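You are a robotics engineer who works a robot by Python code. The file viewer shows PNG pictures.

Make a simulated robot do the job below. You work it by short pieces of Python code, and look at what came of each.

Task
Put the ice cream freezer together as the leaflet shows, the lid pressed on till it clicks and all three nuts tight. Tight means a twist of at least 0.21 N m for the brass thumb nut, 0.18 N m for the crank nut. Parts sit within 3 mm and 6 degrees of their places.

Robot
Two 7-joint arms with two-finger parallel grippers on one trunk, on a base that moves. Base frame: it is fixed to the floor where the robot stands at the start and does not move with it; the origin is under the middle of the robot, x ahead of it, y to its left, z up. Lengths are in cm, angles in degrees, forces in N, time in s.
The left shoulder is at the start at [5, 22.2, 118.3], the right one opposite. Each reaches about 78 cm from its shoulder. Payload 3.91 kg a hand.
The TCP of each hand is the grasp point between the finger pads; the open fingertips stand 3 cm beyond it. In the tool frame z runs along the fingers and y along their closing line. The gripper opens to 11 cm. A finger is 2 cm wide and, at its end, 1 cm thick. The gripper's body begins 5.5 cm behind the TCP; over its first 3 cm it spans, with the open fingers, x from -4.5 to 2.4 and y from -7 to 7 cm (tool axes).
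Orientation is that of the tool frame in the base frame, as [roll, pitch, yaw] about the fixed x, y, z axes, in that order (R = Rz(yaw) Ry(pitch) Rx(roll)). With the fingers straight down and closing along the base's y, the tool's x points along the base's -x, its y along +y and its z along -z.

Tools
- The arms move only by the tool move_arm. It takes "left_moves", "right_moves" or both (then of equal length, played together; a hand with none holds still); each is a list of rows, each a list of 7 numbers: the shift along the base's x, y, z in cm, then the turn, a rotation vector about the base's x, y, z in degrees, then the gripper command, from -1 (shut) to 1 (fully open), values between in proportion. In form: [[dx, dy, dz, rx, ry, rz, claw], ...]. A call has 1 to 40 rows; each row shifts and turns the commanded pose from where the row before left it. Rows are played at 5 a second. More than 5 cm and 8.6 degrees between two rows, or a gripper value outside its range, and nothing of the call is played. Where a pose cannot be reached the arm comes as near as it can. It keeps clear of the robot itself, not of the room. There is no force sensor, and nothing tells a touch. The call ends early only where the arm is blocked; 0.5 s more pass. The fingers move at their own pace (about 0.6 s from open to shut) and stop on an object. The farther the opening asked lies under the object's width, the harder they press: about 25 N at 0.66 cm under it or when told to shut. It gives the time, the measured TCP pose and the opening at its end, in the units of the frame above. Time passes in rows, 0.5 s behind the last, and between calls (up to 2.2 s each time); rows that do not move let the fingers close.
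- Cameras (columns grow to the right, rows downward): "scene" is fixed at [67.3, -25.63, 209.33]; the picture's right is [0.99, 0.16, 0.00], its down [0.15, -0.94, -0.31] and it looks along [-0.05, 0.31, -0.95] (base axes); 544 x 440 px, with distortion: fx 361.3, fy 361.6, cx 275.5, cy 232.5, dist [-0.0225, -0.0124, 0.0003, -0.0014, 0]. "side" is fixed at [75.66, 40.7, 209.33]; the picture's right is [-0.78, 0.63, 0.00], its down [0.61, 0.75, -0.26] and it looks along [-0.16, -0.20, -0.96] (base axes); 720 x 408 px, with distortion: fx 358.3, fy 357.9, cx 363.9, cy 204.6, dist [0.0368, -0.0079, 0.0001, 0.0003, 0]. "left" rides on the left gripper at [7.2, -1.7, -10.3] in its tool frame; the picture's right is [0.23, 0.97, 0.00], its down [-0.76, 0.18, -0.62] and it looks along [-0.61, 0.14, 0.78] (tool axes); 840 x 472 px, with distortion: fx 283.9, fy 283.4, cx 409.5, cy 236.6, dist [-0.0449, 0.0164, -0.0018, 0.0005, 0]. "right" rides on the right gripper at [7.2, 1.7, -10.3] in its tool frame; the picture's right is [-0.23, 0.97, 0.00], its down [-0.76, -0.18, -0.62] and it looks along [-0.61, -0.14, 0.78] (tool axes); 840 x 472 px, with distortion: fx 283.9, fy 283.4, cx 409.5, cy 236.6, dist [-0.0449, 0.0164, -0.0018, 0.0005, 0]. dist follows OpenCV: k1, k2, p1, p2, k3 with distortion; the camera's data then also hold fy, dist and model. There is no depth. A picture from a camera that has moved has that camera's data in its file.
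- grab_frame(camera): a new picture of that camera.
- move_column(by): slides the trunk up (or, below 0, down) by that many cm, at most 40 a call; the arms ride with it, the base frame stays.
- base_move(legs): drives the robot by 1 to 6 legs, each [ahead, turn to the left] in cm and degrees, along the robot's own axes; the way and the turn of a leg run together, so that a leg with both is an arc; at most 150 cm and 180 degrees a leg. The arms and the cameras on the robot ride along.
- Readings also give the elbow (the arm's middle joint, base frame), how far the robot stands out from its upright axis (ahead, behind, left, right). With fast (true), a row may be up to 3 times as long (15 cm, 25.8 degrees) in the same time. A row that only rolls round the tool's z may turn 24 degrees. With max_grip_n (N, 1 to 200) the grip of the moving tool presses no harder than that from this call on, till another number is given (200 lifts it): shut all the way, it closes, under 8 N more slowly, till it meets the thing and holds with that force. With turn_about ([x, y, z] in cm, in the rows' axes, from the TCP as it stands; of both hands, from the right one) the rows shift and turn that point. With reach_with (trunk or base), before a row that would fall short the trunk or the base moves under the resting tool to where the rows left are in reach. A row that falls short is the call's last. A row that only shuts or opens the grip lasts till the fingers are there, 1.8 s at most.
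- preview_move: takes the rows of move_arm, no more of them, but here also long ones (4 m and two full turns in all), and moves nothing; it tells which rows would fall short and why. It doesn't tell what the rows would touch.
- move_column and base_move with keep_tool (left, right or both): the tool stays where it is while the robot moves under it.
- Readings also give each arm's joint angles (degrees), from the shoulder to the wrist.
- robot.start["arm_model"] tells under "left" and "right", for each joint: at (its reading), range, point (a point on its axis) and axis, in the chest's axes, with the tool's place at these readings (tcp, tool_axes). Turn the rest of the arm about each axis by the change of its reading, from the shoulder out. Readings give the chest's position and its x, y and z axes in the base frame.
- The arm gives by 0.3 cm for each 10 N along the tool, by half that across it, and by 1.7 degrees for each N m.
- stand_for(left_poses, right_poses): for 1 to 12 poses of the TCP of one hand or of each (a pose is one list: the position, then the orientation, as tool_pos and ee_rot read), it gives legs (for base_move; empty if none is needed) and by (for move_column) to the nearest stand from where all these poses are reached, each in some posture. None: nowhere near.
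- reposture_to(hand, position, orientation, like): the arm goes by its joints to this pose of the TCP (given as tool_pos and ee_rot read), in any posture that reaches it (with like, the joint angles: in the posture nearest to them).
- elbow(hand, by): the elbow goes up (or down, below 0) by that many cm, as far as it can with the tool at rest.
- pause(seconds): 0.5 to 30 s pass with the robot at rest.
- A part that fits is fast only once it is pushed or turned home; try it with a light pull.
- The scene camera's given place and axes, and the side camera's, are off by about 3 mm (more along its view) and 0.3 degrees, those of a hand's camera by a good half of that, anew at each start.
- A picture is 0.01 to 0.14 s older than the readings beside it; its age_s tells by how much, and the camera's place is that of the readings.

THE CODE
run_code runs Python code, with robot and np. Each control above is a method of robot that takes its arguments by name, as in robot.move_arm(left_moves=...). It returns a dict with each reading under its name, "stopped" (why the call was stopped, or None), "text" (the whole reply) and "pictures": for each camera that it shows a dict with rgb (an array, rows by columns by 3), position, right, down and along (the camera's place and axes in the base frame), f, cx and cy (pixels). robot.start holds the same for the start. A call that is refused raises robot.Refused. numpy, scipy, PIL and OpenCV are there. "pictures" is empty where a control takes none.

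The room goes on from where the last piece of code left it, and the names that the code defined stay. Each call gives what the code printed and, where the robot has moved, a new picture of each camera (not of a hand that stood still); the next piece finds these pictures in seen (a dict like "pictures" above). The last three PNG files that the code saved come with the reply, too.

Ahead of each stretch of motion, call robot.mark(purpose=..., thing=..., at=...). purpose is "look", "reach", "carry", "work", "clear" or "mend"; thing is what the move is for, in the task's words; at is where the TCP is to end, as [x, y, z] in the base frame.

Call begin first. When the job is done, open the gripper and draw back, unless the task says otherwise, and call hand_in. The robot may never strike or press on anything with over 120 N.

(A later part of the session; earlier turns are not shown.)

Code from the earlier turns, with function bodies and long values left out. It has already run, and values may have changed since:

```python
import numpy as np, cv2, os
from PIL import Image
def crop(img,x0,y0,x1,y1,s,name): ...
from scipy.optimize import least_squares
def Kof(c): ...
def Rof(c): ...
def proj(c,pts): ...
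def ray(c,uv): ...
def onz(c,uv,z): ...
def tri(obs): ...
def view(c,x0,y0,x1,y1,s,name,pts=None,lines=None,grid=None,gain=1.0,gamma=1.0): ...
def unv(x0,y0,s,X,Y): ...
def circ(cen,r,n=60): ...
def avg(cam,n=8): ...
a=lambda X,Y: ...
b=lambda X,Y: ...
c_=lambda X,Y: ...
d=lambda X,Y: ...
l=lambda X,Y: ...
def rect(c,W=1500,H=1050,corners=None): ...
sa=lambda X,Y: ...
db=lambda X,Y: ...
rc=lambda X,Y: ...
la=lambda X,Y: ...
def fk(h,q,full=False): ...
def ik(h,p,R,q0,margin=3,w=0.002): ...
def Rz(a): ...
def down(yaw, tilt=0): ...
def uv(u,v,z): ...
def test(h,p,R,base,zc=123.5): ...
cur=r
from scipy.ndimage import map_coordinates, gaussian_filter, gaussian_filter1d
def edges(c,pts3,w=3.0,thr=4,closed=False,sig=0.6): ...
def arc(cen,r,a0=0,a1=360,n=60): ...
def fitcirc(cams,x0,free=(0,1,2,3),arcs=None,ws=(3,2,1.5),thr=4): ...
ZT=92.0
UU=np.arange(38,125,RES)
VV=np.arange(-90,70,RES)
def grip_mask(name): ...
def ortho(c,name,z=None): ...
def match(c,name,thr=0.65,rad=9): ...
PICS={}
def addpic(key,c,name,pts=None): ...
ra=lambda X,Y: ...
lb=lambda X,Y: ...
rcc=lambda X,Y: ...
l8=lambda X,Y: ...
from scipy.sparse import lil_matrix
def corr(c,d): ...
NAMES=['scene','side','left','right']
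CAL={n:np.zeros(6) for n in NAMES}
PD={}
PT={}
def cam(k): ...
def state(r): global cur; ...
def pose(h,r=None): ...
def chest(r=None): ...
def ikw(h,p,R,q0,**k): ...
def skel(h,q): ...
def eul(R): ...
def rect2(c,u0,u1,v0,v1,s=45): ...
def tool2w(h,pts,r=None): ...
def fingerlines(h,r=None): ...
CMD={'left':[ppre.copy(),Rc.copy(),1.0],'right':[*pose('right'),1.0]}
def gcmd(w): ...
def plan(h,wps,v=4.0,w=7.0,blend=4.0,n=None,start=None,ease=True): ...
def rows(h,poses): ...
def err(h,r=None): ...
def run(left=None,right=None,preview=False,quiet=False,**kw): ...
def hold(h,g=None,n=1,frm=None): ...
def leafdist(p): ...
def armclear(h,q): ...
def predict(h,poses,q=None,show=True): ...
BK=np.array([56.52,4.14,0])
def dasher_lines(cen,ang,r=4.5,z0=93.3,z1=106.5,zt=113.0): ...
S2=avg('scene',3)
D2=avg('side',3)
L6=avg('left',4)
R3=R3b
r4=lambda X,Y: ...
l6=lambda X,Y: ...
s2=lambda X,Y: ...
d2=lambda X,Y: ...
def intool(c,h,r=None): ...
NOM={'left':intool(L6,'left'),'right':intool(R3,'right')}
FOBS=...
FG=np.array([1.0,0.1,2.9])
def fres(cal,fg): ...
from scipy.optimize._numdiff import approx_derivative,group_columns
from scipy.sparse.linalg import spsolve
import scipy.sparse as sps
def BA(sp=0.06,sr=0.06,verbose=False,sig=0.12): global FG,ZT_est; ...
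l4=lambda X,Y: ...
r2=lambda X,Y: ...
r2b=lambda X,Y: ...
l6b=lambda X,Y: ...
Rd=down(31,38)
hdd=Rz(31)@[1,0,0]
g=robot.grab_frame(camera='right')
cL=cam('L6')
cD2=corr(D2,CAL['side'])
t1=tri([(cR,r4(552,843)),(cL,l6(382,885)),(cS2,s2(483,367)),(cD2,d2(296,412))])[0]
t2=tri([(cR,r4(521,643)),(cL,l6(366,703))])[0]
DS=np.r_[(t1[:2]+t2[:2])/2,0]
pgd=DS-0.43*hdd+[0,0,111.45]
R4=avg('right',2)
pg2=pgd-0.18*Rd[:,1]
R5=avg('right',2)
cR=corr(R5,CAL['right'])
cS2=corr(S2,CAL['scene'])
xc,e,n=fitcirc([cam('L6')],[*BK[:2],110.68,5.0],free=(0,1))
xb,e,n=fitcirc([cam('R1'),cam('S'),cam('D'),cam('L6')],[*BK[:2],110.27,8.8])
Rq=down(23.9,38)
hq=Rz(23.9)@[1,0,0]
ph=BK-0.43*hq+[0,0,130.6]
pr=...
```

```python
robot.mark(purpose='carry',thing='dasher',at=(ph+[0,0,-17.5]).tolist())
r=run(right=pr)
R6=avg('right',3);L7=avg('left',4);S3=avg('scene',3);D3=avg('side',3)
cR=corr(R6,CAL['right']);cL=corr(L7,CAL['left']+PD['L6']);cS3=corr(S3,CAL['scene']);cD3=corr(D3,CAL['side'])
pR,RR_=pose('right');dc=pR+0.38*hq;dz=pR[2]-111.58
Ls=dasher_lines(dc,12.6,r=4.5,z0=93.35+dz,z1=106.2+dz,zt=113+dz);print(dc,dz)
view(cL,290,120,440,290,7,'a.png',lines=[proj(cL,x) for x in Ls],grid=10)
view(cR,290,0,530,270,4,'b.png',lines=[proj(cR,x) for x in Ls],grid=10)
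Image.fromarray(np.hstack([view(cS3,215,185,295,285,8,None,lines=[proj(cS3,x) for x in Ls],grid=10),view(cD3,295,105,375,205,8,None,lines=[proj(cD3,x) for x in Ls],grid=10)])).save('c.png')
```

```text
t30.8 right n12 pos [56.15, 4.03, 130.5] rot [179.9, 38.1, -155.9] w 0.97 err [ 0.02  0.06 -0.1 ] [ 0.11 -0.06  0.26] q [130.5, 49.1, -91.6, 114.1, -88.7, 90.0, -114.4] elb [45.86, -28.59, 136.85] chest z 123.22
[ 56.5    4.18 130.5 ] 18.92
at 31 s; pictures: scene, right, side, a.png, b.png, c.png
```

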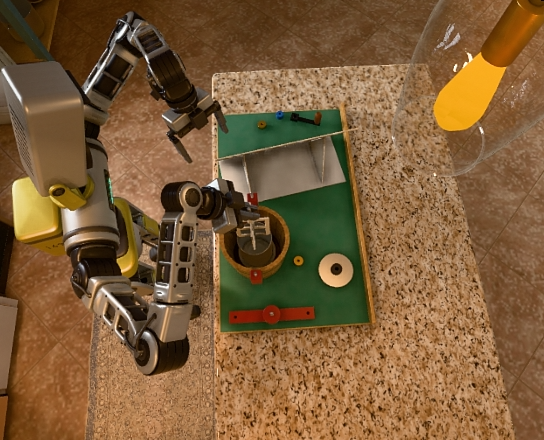

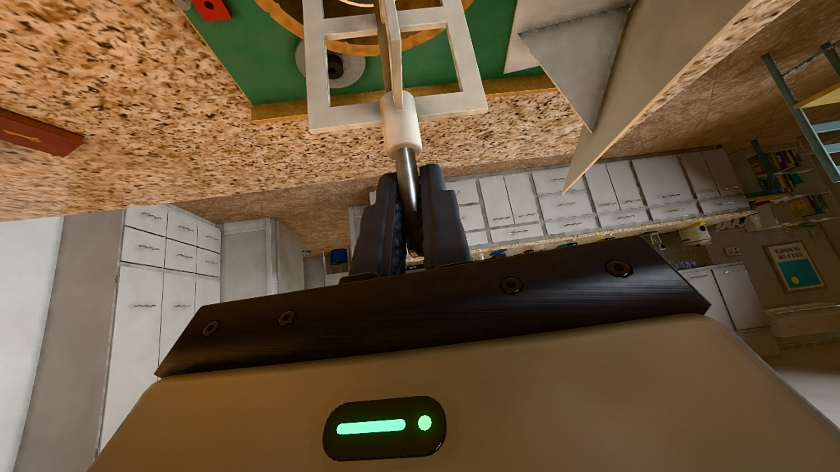

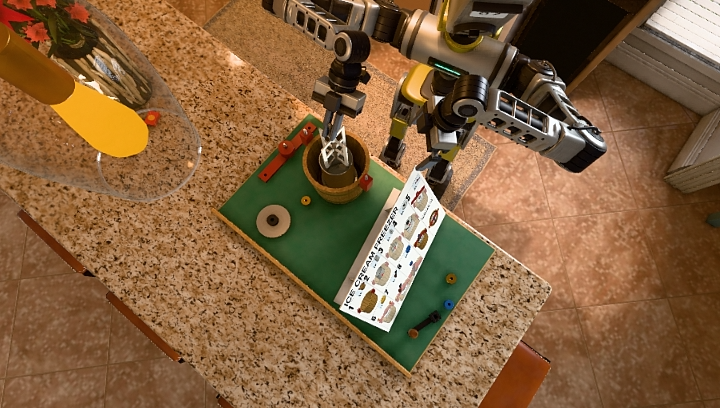

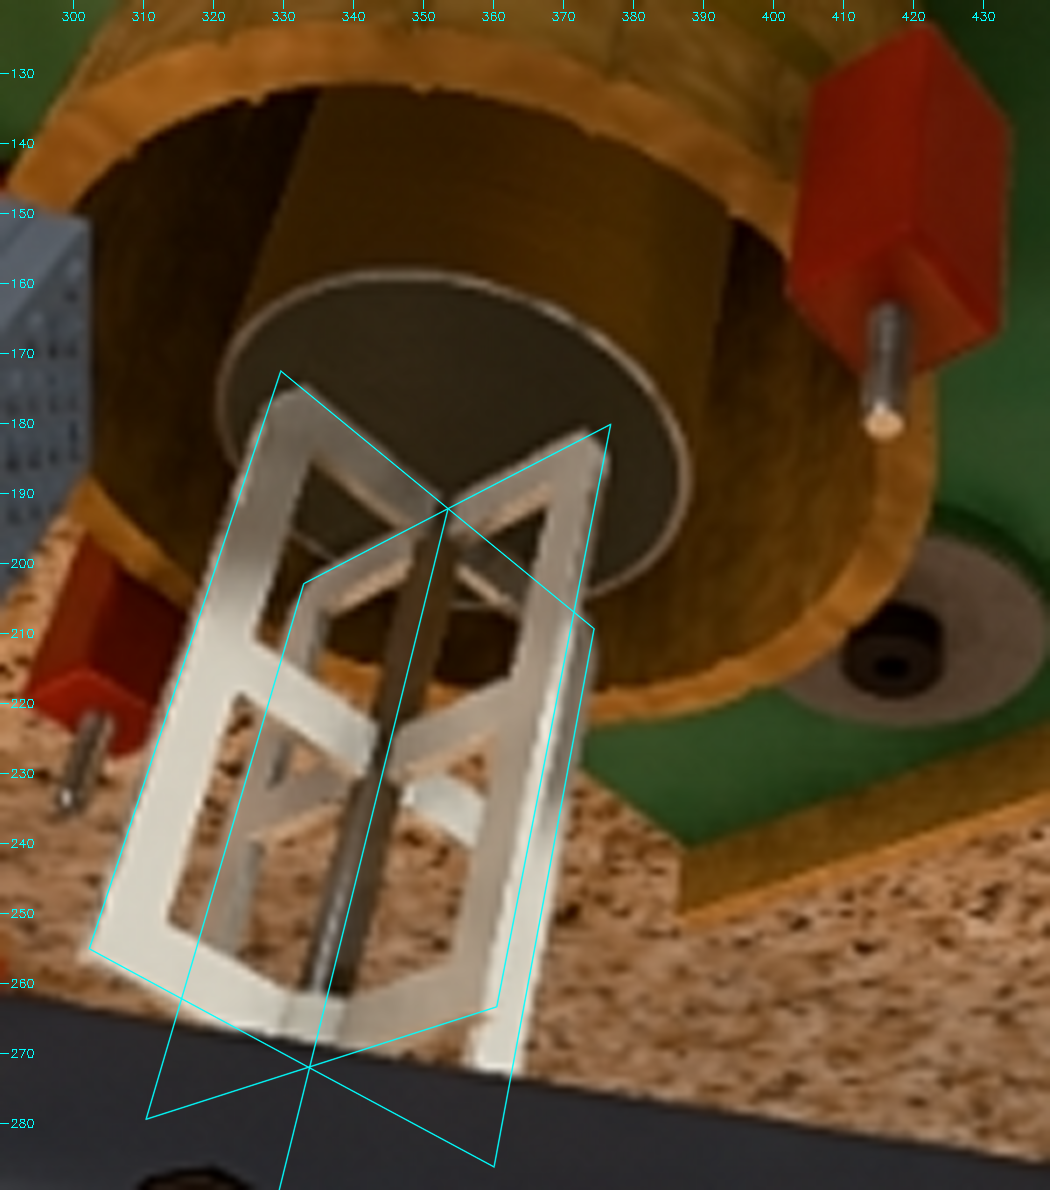

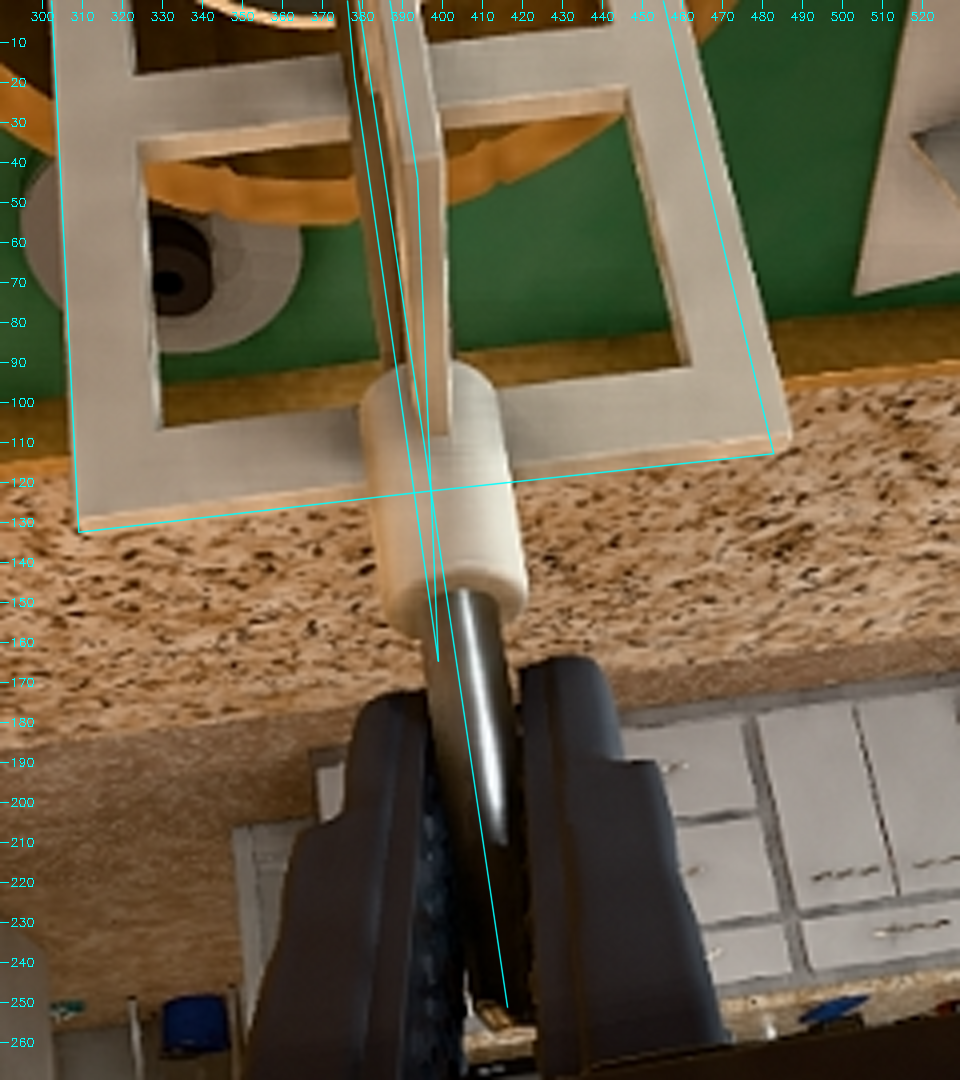

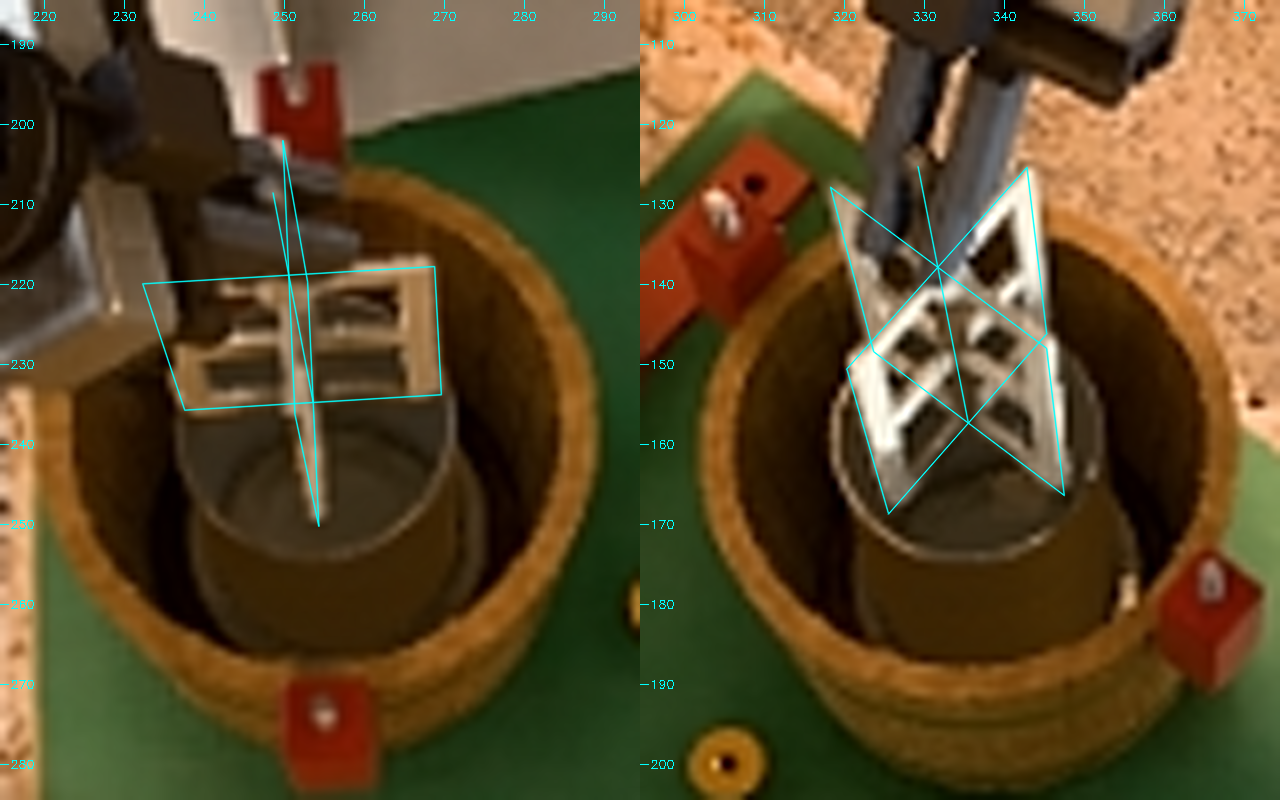

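```python
for cs_,ar in (([cL],[(20,200)]),([cam('L6')],[(0,354)]),([cS3],[(190,350)]),([cD3],[(-70,110)]),([cL,cS3,cD3],[(20,200),(190,350),(-70,110)])):
    print(fitcirc(cs_,[56.55,3.98,110.68,4.9],free=(0,1,3),arcs=ar,ws=(1.5,1.2,1)))
def ridge(c,pts3,w=2.0):
    q=proj(c,pts3); t=np.gradient(q,axis=0); n=np.c_[t[:,1],-t[:,0]]; n/=np.linalg.norm(n,axis=1,keepdims=True)
    s=np.arange(-w,w+.01,0.1); XY=q[:,None,:]+s[None,:,None]*n[:,None,:]
    v=map_coordinates(gaussian_filter(c['rgb'].astype(float).mean(2),0.5),[XY[...,1],XY[...,0]],order=3)
    i=v.argmax(1);ok=(i>2)&(i<len(s)-3)&(v.max(1)-np.maximum(v[:,0],v[:,-1])>6);return q+s[i][:,None]*n,n,ok
def fitridge(cams,x0,free=(0,1)):
    x=np.array(x0,float);free=list(free)
    for it in range(3):
        E=[ridge(c,arc(x[:3],x[3],0,354)) for c in cams]
        def f(y):
            xx=x.copy();xx[free]=y;return np.concatenate([((proj(c,arc(xx[:3],xx[3],0,354))-e)*n).sum(1)[ok] for c,(e,n,ok) in zip(cams,E)])
        r_=least_squares(f,x[free],loss='cauchy',f_scale=0.3);x[free]=r_.x
    return x,np.median(abs(r_.fun)),len(r_.fun)
for cs_ in ([cL],[cS3],[cD3]): print('ridge',fitridge(cs_,[56.55,3.98,110.68,4.9]))
print(fitridge([cL,cS3,cD3],[56.55,3.98,110.68,4.9],free=(0,1,2,3)))
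```

```text
(array([ 56.68,   3.65, 110.68,   5.06]), np.float64(0.20549790595963283), 58)
(array([ 56.55,   3.94, 110.68,   5.03]), np.float64(0.07243356018455921), 54)
(array([ 56.55,   3.87, 110.68,   5.05]), np.float64(0.07315437122852443), 60)
(array([ 56.75,   3.89, 110.68,   4.87]), np.float64(0.1324550594033612), 60)
(array([ 56.57,   3.74, 110.68,   4.95]), np.float64(0.1765188970467881), 161)
ridge (array([ 56.55,   3.96, 110.68,   4.9 ]), np.float64(0.10261192272061179), 46)
ridge (array([ 56.5 ,   3.98, 110.68,   4.9 ]), np.float64(0.18518361195915944), 35)
ridge (array([ 56.49,   3.9 , 110.68,   4.9 ]), np.float64(0.19410301081152248), 46)
(array([ 56.53,   3.97, 110.68,   4.87]), np.float64(0.10392895415807119), 126)
at 31 s; pictures: none, as the robot has not moved
```

```python
CC=np.array([56.52,3.96,0])
p0=CMD['right'][0]+[0.04,-0.16,0]
a1=plan('right',[(p0+[0,0,-1.0],None,None)],n=1);a2=plan('right',[(p0+[0,0,-3.2],None,None)],n=3,start=a1[-1],ease=False)
r=run(right=a1+a2)
if abs(err('right')[0][2])<0.3:
    a1=plan('right',[([p0[0],p0[1],114.6],None,None)],v=3.2);a2=plan('right',[([p0[0],p0[1],113.05],None,None)],n=3,start=a1[-1],ease=False)
    r=run(right=a1+a2)
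R7=avg('right',2);L7=avg('left',2)
cR=corr(R7,CAL['right']);cL=corr(L7,CAL['left']+PD['L6'])
Ls=dasher_lines(CC,12.6,r=4.5,z0=95,z1=107.85,zt=114.65)
view(cL,290,120,440,290,6,'a.png',lines=[proj(cL,x) for x in Ls],grid=10)
view(cR,250,0,570,270,4,'b.png',lines=[proj(cR,x) for x in Ls+[arc([*CC[:2],110.68],4.8)]],grid=10)
```

```text
t31.9 right n4 pos [56.25, 3.96, 127.2] rot [179.9, 38.1, -155.9] w 0.97 err [ 0.08  0.15 -0.2 ] [ 0.11 -0.06  0.26] q [127.4, 51.2, -93.0, 118.6, -92.3, 87.6, -111.8] elb [46.22, -28.79, 135.29] chest z 123.22
t33.8 right n8 pos [56.23, 3.93, 113.3] rot [180.0, 38.1, -156.0] w 0.97 err [0.06 0.12 0.25] [ 0.04 -0.09  0.1 ] q [112.4, 55.0, -103.5, 131.1, -114.7, 77.3, -99.2] elb [48.24, -29.53, 130.01] chest z 123.41
at 34 s; pictures: scene, right, side, a.png, b.png
```

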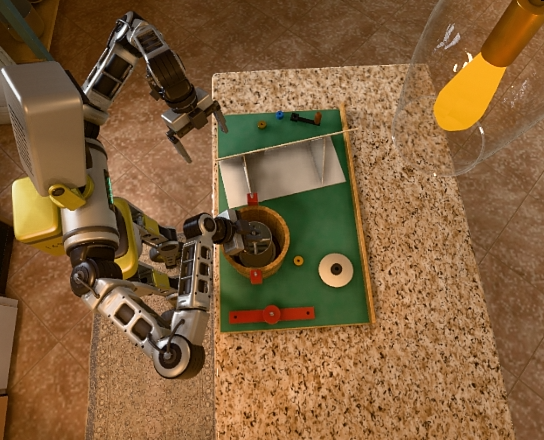

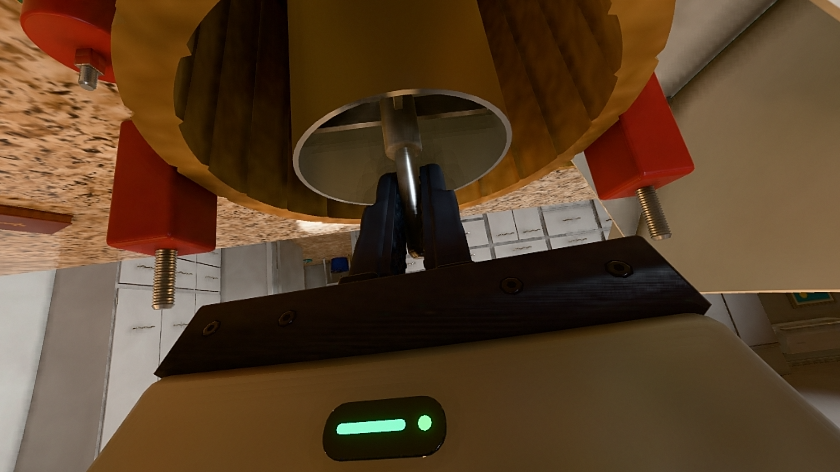

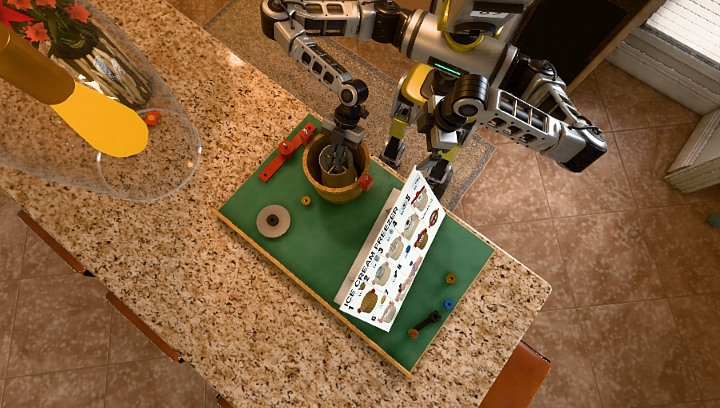

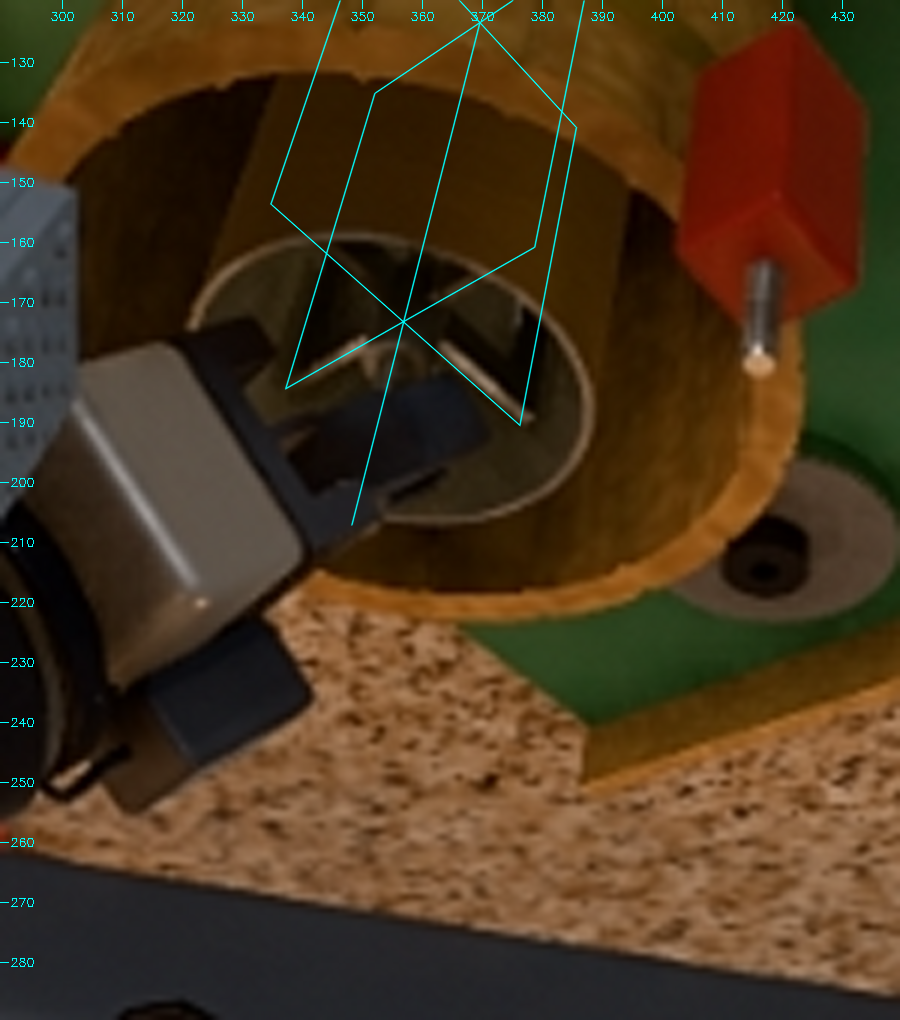

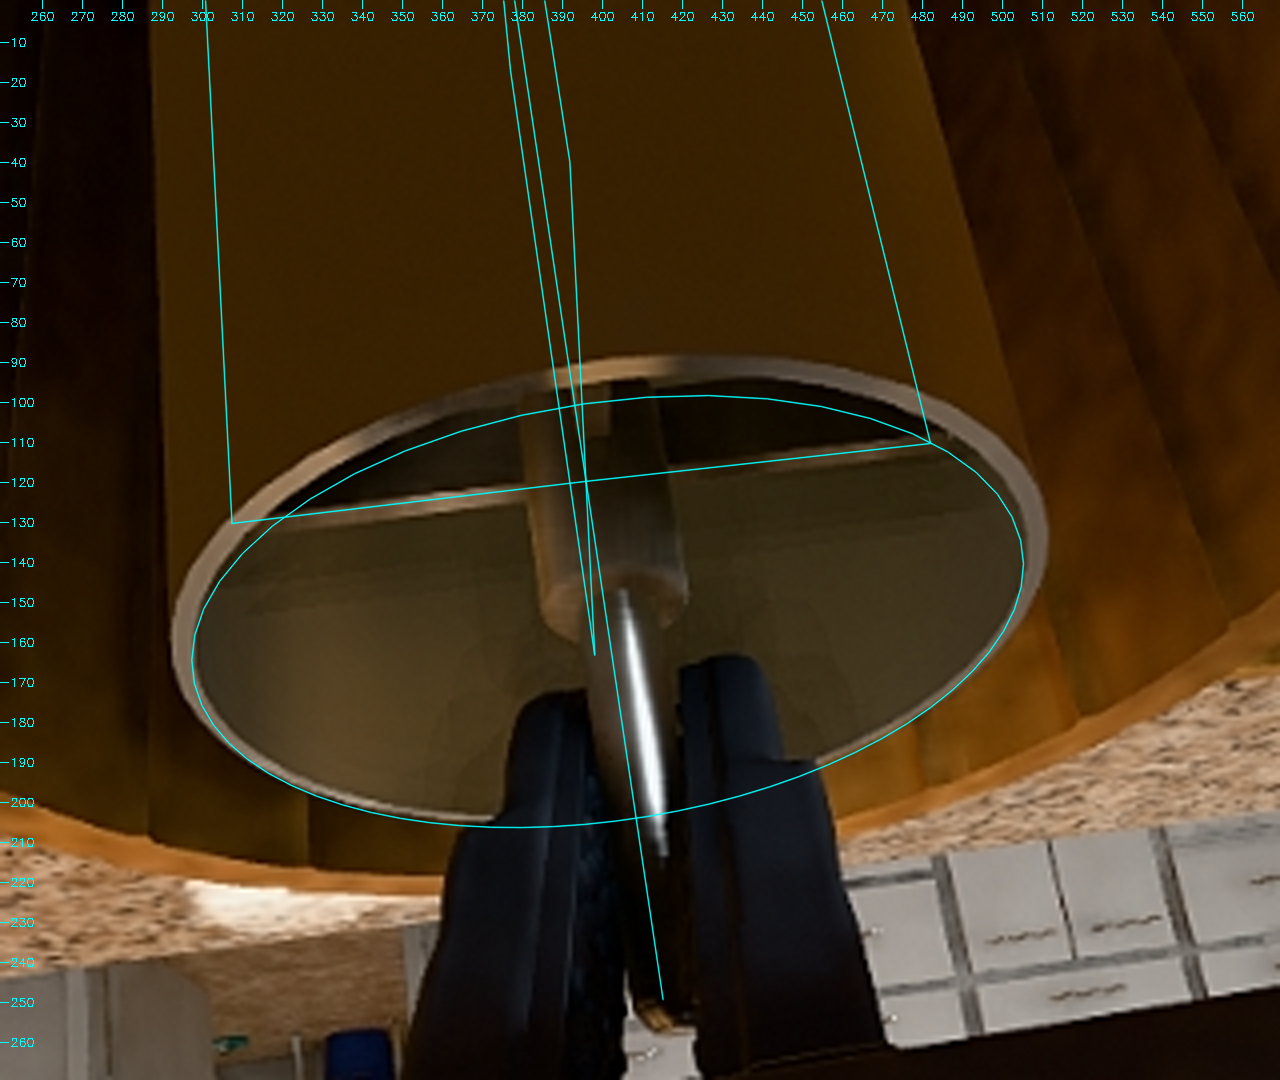

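```python
cs=[cam('R3'),cam('R2'),cam('S'),cam('D')]
LD,e,n=fitcirc(cs,[82.6,2.2,94.7,5.4],arcs=[(-60,130),(-80,100),(0,354),(0,354)],ws=(2,1.5,1));print('lid disc',LD,e,n)
LK,e,n=fitcirc(cs,[82.6,2.2,96.0,1.7],arcs=[(-50,110),(-50,100),(-30,130),(-120,30)],ws=(2,1.5,1));print('lid knob',LK,e,n)
c3=cam('R3')
view(c3,175,0,325,115,8,'a.png',lines=[proj(c3,arc(LD[:3],LD[3])),proj(c3,arc(LK[:3],LK[3])),proj(c3,arc([*LD[:2],93.35],LD[3]-0.1))],gamma=0.7,grid=10)
OBS=[np.array([59.08,-7.1,z]) for z in(115.5,114.5)]+[np.array([54.0,15.1,115.6]),np.array([56.5,4,114.7])]+list(arc([56.5,4.08,110.3],10,0,345,24))+[uv(55.95+du,-20.0+dv,113.2) for du in(-1.5,1.5) for dv in(-1.7,1.3)]
OBS=np.array(OBS)
def segd(a,b_,X):
    t=np.clip((X-a)@(b_-a)/((b_-a)@(b_-a)),0,1);return np.linalg.norm(X-a-t[:,None]*(b_-a),axis=1).min()
def obsclear(h,q):
    sk=skel(h,q);return [round(float(segd(a,b_,OBS)),1) for a,b_ in zip(sk[:-1],sk[1:])]
for yaw in(0,17,35,50):
    for tilt in(16,20,24,30):
        best=[]
        hh=Rz(yaw)@[1,0,0];p=np.array([82.6,2.2,97.85])-0.6*hh
        for q0 in([90,25,-98,45,-90,65,-150],[100,15,-130,45,-60,65,-150],[105,5,-145,45,-40,65,-150],[95,20,-115,45,-75,65,-150]):
            q,e=ikw('right',p,down(yaw,tilt),q0)
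            if e<0.05: best.append((obsclear('right',q)[1],q.round().tolist(),skel('right',q)[1].round().tolist()))
        if best: print(yaw,tilt,max(best),'| worst',min(best)[0])
```

```text
lid disc [82.55  2.23 94.6   5.53] 0.08317867101467916 232
lid knob [82.57  2.24 96.18  1.8 ] 0.09312597248352811 237
0 16 (6.1, [94.0, 15.0, -144.0, 29.0, -48.0, 57.0, -148.0], [52.0, -10.0, 124.0]) | worst 3.8
0 20 (6.7, [98.0, 18.0, -144.0, 39.0, -56.0, 51.0, -141.0], [52.0, -11.0, 126.0]) | worst 4.1
0 24 (6.8, [100.0, 20.0, -144.0, 46.0, -63.0, 46.0, -133.0], [52.0, -12.0, 127.0]) | worst 4.1
0 30 (6.4, [102.0, 22.0, -144.0, 54.0, -77.0, 40.0, -120.0], [52.0, -13.0, 127.0]) | worst 3.8
17 16 (6.3, [95.0, 18.0, -144.0, 32.0, -44.0, 54.0, -168.0], [52.0, -11.0, 125.0]) | worst 4.2
17 20 (6.8, [99.0, 21.0, -144.0, 41.0, -49.0, 47.0, -162.0], [52.0, -13.0, 126.0]) | worst 4.7
17 24 (6.9, [101.0, 23.0, -144.0, 48.0, -56.0, 41.0, -156.0], [52.0, -14.0, 127.0]) | worst 5.0
17 30 (6.5, [102.0, 26.0, -144.0, 57.0, -69.0, 33.0, -145.0], [52.0, -15.0, 128.0]) | worst 5.0
at 34 s; pictures: a.png
```

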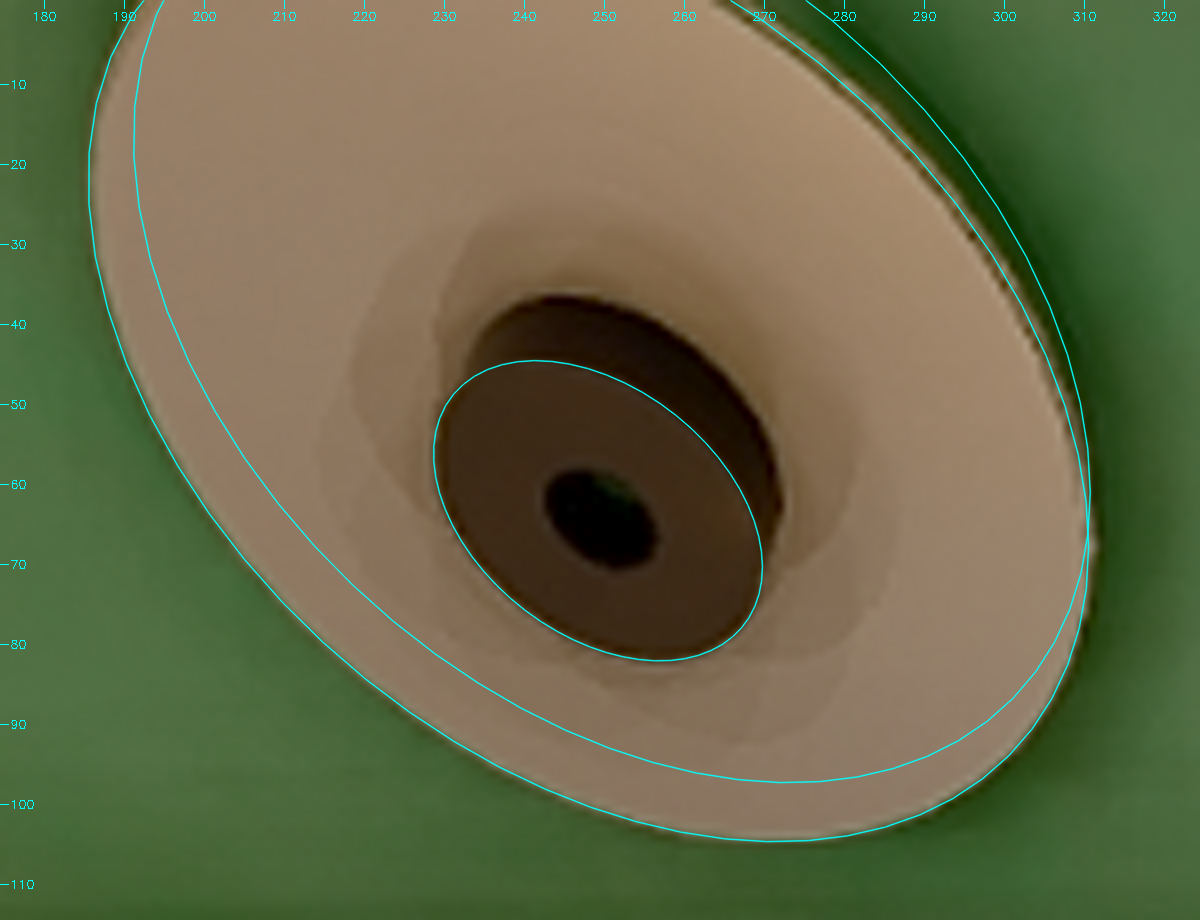

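```python
def skel2(h,q):
    cp,cR=chest();p,R,pts,ax=fk(h,q,True)
    W=lambda x:cp+cR@x
    dirf=ax[4]*np.sign(ax[4]@(pts[5]-pts[3]))
    return dict(sh=W(pts[1]),el=W(pts[3]),f0=W(pts[5]-dirf*28.7),wr=W(pts[5]),tcp=W(p),R=cR@R)
def clr(h,q):
    s=skel2(h,q);R=s['R'];sg=-1 if h=='left' else 1
    camp=s['tcp']+R@[7.2,1.7*sg,-10.3]
    return dict(up=round(float(segd(s['sh'],s['el'],OBS)),1),fore=round(float(segd(s['f0'],s['wr'],OBS)),1),hand=round(float(segd(s['wr'],s['tcp']+R[:,2]*3,OBS)),1),cam=round(float(np.linalg.norm(OBS-camp,axis=1).min()),1))
Rl=down(12,22);hl=Rz(12)@[1,0,0];LC=np.array([82.56,2.24,0])
pgl=LC-0.6*hl+[0,0,97.9];ppl=pgl+[0,0,8]-0.5*hl
qg,e=ikw('right',pgl,Rl,[102,16,-144,45,-50,45,-152]);print(qg,e,clr('right',qg))
qp,e=ikw('right',ppl,Rl,qg+[8,0,0,0,0,0,0]);print(qp,e,clr('right',qp))
pup=np.array([58.5,3.6,124.0]);Rup=down(20,32)
qu=predict('right',plan('right',[(pup,Rup,None)]),show=False);print(qu)
for s in np.linspace(0,1,11):
    q=qu+(qp-qu)*s;k=skel2('right',q);print(round(s,1),k['tcp'].round(1),k['el'].round(),clr('right',q))
q=qp
for p,R,g in plan('right',[(pgl,Rl,0)],start=[ppl,Rl,0],n=4):
    q,e=ikw('right',p,R,q);print(q.round(),clr('right',q))
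```

```text
[  99.68   21.36 -144.     45.14  -55.29   44.52 -152.14] 0.00014406452953133583 {'up': 14.3, 'fore': 7.9, 'hand': 10.2, 'cam': 7.6}
[ 110.36   23.44 -144.     51.16  -55.53   51.09 -151.27] 0.00015668111930192054 {'up': 19.3, 'fore': 13.4, 'hand': 12.6, 'cam': 5.3}
[ 122.73   50.37  -95.18  114.17  -92.51   87.98 -111.91]
0.0 [ 58.5   3.6 124. ] [ 47. -28. 134.] {'up': 29.4, 'fore': 25.1, 'hand': 7.6, 'cam': 17.3}
0.1 [ 60.1   4.6 121.3] [ 48. -27. 134.] {'up': 28.6, 'fore': 23.1, 'hand': 6.3, 'cam': 14.7}
0.2 [ 61.9   5.4 118.6] [ 49. -25. 134.] {'up': 27.7, 'fore': 21.1, 'hand': 6.5, 'cam': 12.1}
0.3 [ 63.7   5.9 116. ] [ 49. -24. 134.] {'up': 26.8, 'fore': 19.2, 'hand': 3.3, 'cam': 9.5}
0.4 [ 65.8   6.  113.6] [ 50. -23. 134.] {'up': 25.8, 'fore': 17.5, 'hand': 0.5, 'cam': 7.2}
0.5 [ 68.    5.9 111.3] [ 50. -21. 134.] {'up': 24.7, 'fore': 16.0, 'hand': 2.1, 'cam': 5.7}
0.6 [ 70.4   5.5 109.3] [ 50. -20. 133.] {'up': 23.6, 'fore': 14.9, 'hand': 3.8, 'cam': 5.7}
0.7 [ 72.9   4.8 107.6] [ 51. -18. 133.] {'up': 22.4, 'fore': 14.1, 'hand': 5.8, 'cam': 6.5}
0.8 [ 75.7   3.9 106.4] [ 51. -17. 133.] {'up': 21.4, 'fore': 13.6, 'hand': 8.0, 'cam': 4.5}
0.9 [ 78.5   3.  105.8] [ 51. -16. 132.] {'up': 20.3, 'fore': 13.4, 'hand': 10.4, 'cam': 4.0}
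1.0 [ 81.5   2.  105.9] [ 51. -14. 132.] {'up': 19.3, 'fore': 13.4, 'hand': 12.6, 'cam': 5.3}
[ 109.   23. -144.   51.  -56.   50. -151.] {'up': 18.6, 'fore': 12.5, 'hand': 12.2, 'cam': 4.9}
[ 105.   23. -144.   49.  -56.   48. -151.] {'up': 17.0, 'fore': 10.7, 'hand': 11.4, 'cam': 5.1}
[ 102.   22. -144.   47.  -56.   46. -152.] {'up': 15.2, 'fore': 8.8, 'hand': 10.6, 'cam': 6.6}
[ 100.   21. -144.   45.  -56.   45. -152.] {'up': 14.3, 'fore': 7.9, 'hand': 10.2, 'cam': 7.6}
at 34 s; pictures: none, as the robot has not moved
```

```python
Rl=down(195,-22);hl=Rz(15)@[1,0,0]
pgl=LC-0.6*hl+[0,0,97.9];ppl=pgl+[0,0,14]-0.5*hl
qg,e=ikw('right',pgl,Rl,[102,16,-144,45,-50,45,25]);print(qg,e,clr('right',qg))
qp,e=ikw('right',ppl,Rl,qg+[14,0,0,0,0,0,0]);print(qp,e,clr('right',qp))
pup=np.array([58.5,3.6,125.0]);Rup=down(14,32)
qu=predict('right',plan('right',[(pup,Rup,None)]),show=False);print(qu)
for s in np.linspace(0,1,11):
    q=qu+(qp-qu)*s;k=skel2('right',q);print(round(s,1),k['tcp'].round(1),k['el'].round(),clr('right',q))
q=qp
for p,R,g in plan('right',[(pgl,Rl,0)],start=[ppl,Rl,0],n=4):
    q,e=ikw('right',p,R,q);print(q.round(),clr('right',q))
```

```text
[  99.76   21.86 -144.     45.35  -53.86   43.93   23.67] 0.00010915702855739878 {'up': 14.4, 'fore': 7.9, 'hand': 10.3, 'cam': 18.9}
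[ 116.09   23.3  -144.     49.53  -51.51   57.11   22.24] 0.00013138336257623837 {'up': 22.0, 'fore': 17.5, 'hand': 14.8, 'cam': 23.0}
[ 123.98   47.95  -95.16  112.41  -92.22   91.49 -106.27]
0.0 [ 58.5   3.6 125. ] [ 47. -27. 135.] {'up': 29.4, 'fore': 25.9, 'hand': 8.5, 'cam': 18.1}
0.1 [ 60.1   4.5 122.6] [ 48. -26. 135.] {'up': 28.8, 'fore': 24.2, 'hand': 7.2, 'cam': 16.2}
0.2 [ 61.8   5.1 120.3] [ 48. -25. 135.] {'up': 28.1, 'fore': 22.6, 'hand': 7.0, 'cam': 14.5}
0.3 [ 63.6   5.5 118.1] [ 49. -23. 135.] {'up': 27.4, 'fore': 21.1, 'hand': 5.3, 'cam': 12.8}
0.4 [ 65.6   5.7 116.1] [ 49. -22. 135.] {'up': 26.7, 'fore': 19.8, 'hand': 3.0, 'cam': 13.0}
0.5 [ 67.8   5.6 114.4] [ 49. -21. 135.] {'up': 25.8, 'fore': 18.7, 'hand': 2.6, 'cam': 14.9}
0.6 [ 70.2   5.2 112.9] [ 50. -20. 135.] {'up': 25.0, 'fore': 17.9, 'hand': 4.4, 'cam': 14.8}
0.7 [ 72.9   4.6 111.8] [ 50. -18. 135.] {'up': 24.2, 'fore': 17.4, 'hand': 6.6, 'cam': 16.0}
0.8 [ 75.6   3.8 111.3] [ 50. -17. 135.] {'up': 23.4, 'fore': 17.2, 'hand': 9.1, 'cam': 18.1}
0.9 [ 78.5   2.9 111.3] [ 50. -16. 134.] {'up': 22.7, 'fore': 17.2, 'hand': 11.9, 'cam': 20.4}
1.0 [ 81.5   2.  111.9] [ 50. -15. 134.] {'up': 22.0, 'fore': 17.5, 'hand': 14.8, 'cam': 23.0}
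[ 114.   24. -144.   50.  -53.   55.   23.] {'up': 21.0, 'fore': 15.9, 'hand': 14.0, 'cam': 21.8}
[ 109.   24. -144.   50.  -54.   50.   24.] {'up': 18.7, 'fore': 12.7, 'hand': 12.6, 'cam': 19.9}
[ 103.   23. -144.   48.  -54.   46.   24.] {'up': 15.9, 'fore': 9.5, 'hand': 11.0, 'cam': 18.9}
[ 100.   22. -144.   45.  -54.   44.   24.] {'up': 14.4, 'fore': 7.9, 'hand': 10.3, 'cam': 18.9}
at 34 s; pictures: none, as the robot has not moved
```

```python
ppl=pgl+[0,0,21]-1.5*hl
qp,e=ikw('right',ppl,Rl,qg+[20,0,0,0,0,0,0]);print(qp,e)
print(min(clr('right',qu+(qp-qu)*s)['hand'] for s in np.linspace(0,1,21)))
robot.mark(purpose='clear',thing='dasher',at=pup.tolist())
p0=CMD['right'][0]
run(right=[(p0+[0,0,0.25],Rq,-1),(p0+[0,0,0.25],Rq,gcmd(3.0))],quiet=True);print(cur['right_grip_width'])
r=run(right=plan('right',[(p0+[0,0,6.5],Rq,gcmd(3.2)),(pup,Rup,gcmd(5.8))],v=3.5,blend=2))
robot.mark(purpose='reach',thing='lid',at=pgl.tolist())
r=robot.reposture_to(hand='right',position=ppl.tolist(),orientation=eul(Rl),like=qp.tolist());state(r);print(r['text'])
CMD['right']=[ppl.copy(),Rl.copy(),gcmd(5.8)]
R8=avg('right',4);L8=avg('left',3)
```

```text
[ 123.     22.62 -144.     48.19  -49.17   64.73   20.44] 0.0002870048764647812
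4.5
2.98
t36.0 right n5 pos [58.55, 3.63, 124.94] rot [179.8, 31.8, -165.7] w 5.83 err [ 0.05  0.03 -0.06] [0.12 0.24 0.41] q [124.4, 47.8, -95.7, 112.0, -91.8, 90.9, -106.8] elb [47.07, -27.0, 134.99] chest z 123.39
t: 39.1
left_tool_pos: [42.08, 20.97, 132.0]
left_ee_rot: [-179.8, 17.9, 144.1]
left_grip_width: 11.03
left_joint angles: [120.8, 25.5, -76.1, 93.8, -63.1, 95.7, -163.7]
left_elbow: [20.06, 44.13, 137.97]
right_tool_pos: [80.58, 1.62, 118.97]
right_ee_rot: [179.9, -22.0, 15.1]
right_grip_width: 5.83
right_joint angles: [120.9, 24.7, -136.2, 47.9, -56.8, 67.5, 22.4]
right_elbow: [49.18, -15.62, 136.31]
trunk travel left (down, up): [-47.5, 0.7]
robot x, y, heading: [8.54, 2.24, 25.1]
stands out: [69.8, 29.3, 39.8, 40.4]
chest position: [8.66, 2.27, 123.38]
chest axes: [[0.9068, 0.4215, 0.0], [-0.4215, 0.9068, -0.0001], [-0.0001, 0.0001, 1.0]]
at 39 s; pictures: scene, right, side
```

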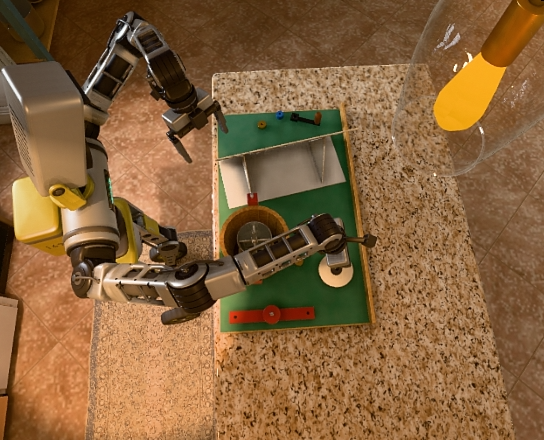

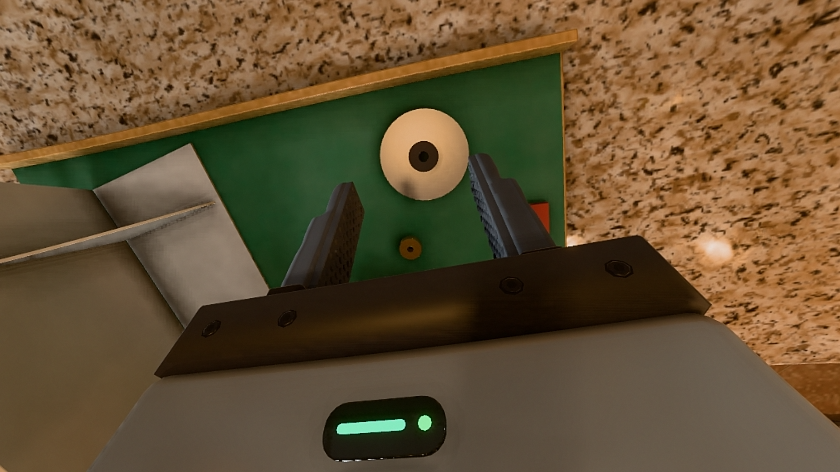

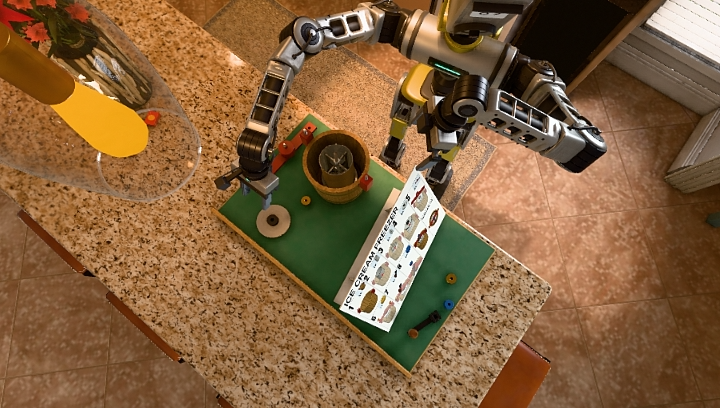

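```python
addpic('R8',R8,'right');BA();print(CAL,PD['R8'],ZT_est)
cs=[cam('R8'),cam('R3'),cam('R2'),cam('S'),cam('D')]
LD,e,n=fitcirc(cs,LD,arcs=[(0,354),(-60,130),(-80,100),(0,354),(0,354)],ws=(2,1.5,1));print('lid disc',LD,e,n)
print(fitcirc([cam('R8')],LD,free=(0,1)))
LK,e,n=fitcirc(cs,LK,arcs=[(0,354),(-50,110),(-50,100),(-30,130),(-120,30)],ws=(2,1.5,1));print('lid knob',LK,e,n)
print('hole',fitcirc([cam('R8'),cam('R3')],[*LK[:3],0.6],free=(0,1,3),ws=(2,1.5,1),thr=2))
LC=np.r_[LD[:2],0];pgl=LC-0.6*hl+[0,0,LD[2]+3.15+0.15];print(pgl)
q=np.array(cur['right_joint angles'])
for p,R,g in plan('right',[(pgl,Rl,0)],n=7):
    q,e=ikw('right',p,R,q);print(p.round(1),q.round(),clr('right',q))
cL=corr(L8,CAL['left']+PD['L6'])
view(cL,290,120,440,250,8,'a.png',lines=[proj(cL,x) for x in dasher_lines(CC,12.6,r=4.5,z0=95.05,z1=107.9,zt=114.7)+[arc([*CC[:2],110.68],4.9)]],grid=10)
```

```text
R8 45
{'scene': array([ 0.28, -0.08,  0.59,  0.09, -0.02,  0.1 ]), 'side': array([ 0.2 ,  0.08, -0.16, -0.11,  0.03, -0.  ]), 'left': array([ 0.03,  0.01, -0.09,  0.05, -0.16, -0.03]), 'right': array([-0.13,  0.26, -0.03, -0.19, -0.12, -0.03])} [ 0.08  0.05  0.03  0.03 -0.01  0.02] 92.12230567131094
lid disc [82.63  2.28 94.61  5.53] 0.0998401252008058 292
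(array([82.64,  2.28, 94.61,  5.53]), np.float64(0.08354651915209771), 60)
lid knob [82.62  2.28 96.22  1.79] 0.0856059803991811 296
hole (array([82.63,  2.27, 96.22,  0.61]), np.float64(0.11513703518148385), 120)
[82.05  2.12 97.91]
[ 80.7   1.7 117.2] [ 120.   26. -137.   50.  -57.   65.   24.] {'up': 24.1, 'fore': 20.7, 'hand': 15.8, 'cam': 26.0}
[ 80.9   1.8 113.7] [ 117.   26. -138.   52.  -58.   61.   25.] {'up': 22.8, 'fore': 18.4, 'hand': 14.8, 'cam': 23.7}
[ 81.2   1.9 110.2] [ 114.   26. -138.   53.  -59.   57.   26.] {'up': 21.3, 'fore': 16.1, 'hand': 13.9, 'cam': 21.8}
[ 81.4   1.9 106.7] [ 110.   26. -139.   52.  -60.   53.   27.] {'up': 19.6, 'fore': 13.7, 'hand': 12.9, 'cam': 20.2}
[ 81.7   2.  103.2] [ 106.   25. -139.   50.  -60.   50.   27.] {'up': 17.6, 'fore': 11.3, 'hand': 11.9, 'cam': 19.3}
[81.9  2.1 99.7] [ 101.   24. -139.   47.  -60.   47.   26.] {'up': 15.4, 'fore': 8.9, 'hand': 10.8, 'cam': 18.9}
[82.1  2.1 97.9] [  98.   23. -139.   45.  -60.   46.   25.] {'up': 14.2, 'fore': 7.7, 'hand': 10.3, 'cam': 18.9}
at 39 s; pictures: a.png
```

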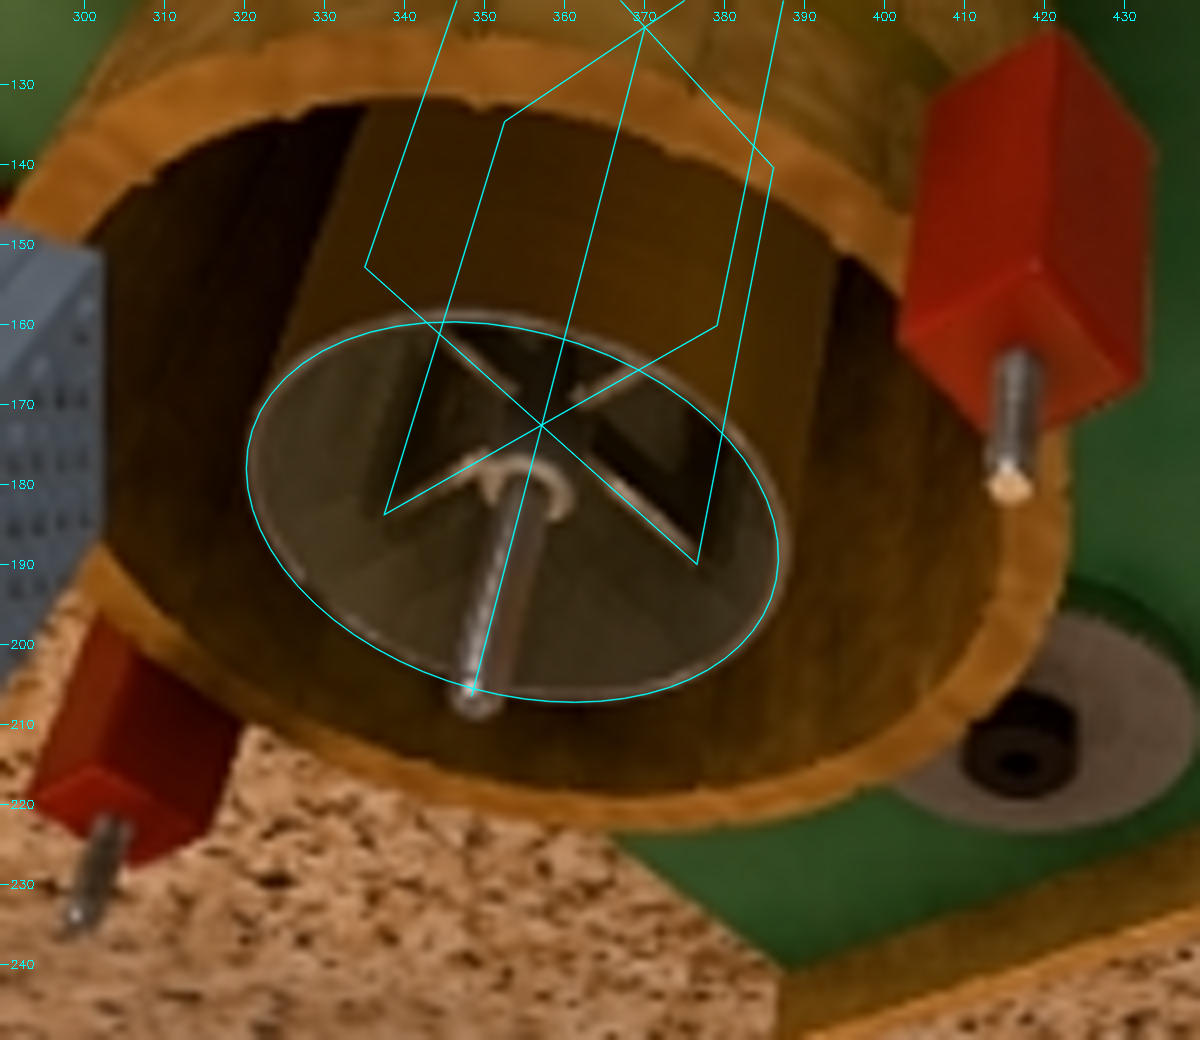

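```python
r=run(right=plan('right',[(pgl+[0,0,3.0],Rl,gcmd(5.2))],v=3.6))
print(clr('right',cur['right_joint angles']))
R9=avg('right',3);cR=corr(R9,CAL['right'])
x,e,n=fitcirc([cR],LK,free=(0,1),ws=(4,2,1.5));print(x,e,n)
view(cR,280,40,560,280,4,'a.png',lines=[proj(cR,arc(LK[:3],LK[3])),proj(cR,arc(LD[:3],LD[3]))]+[proj(cR,x) for x in fingerlines('right')],grid=10)
```

```text
t41.1 right n7 pos [82.1, 2.09, 100.86] rot [179.7, -22.2, 14.8] w 5.21 err [ 0.05 -0.03 -0.05] [-0.22 -0.26 -0.31] q [97.1, 27.8, -122.7, 47.0, -75.5, 53.8, 28.7] elb [52.23, -15.67, 125.5] chest z 123.41
{'up': 15.0, 'fore': 8.7, 'hand': 11.3, 'cam': 19.1}
[82.59  2.34 96.22  1.79] 0.16344627563561995 59
at 41 s; pictures: scene, right, side, a.png
```

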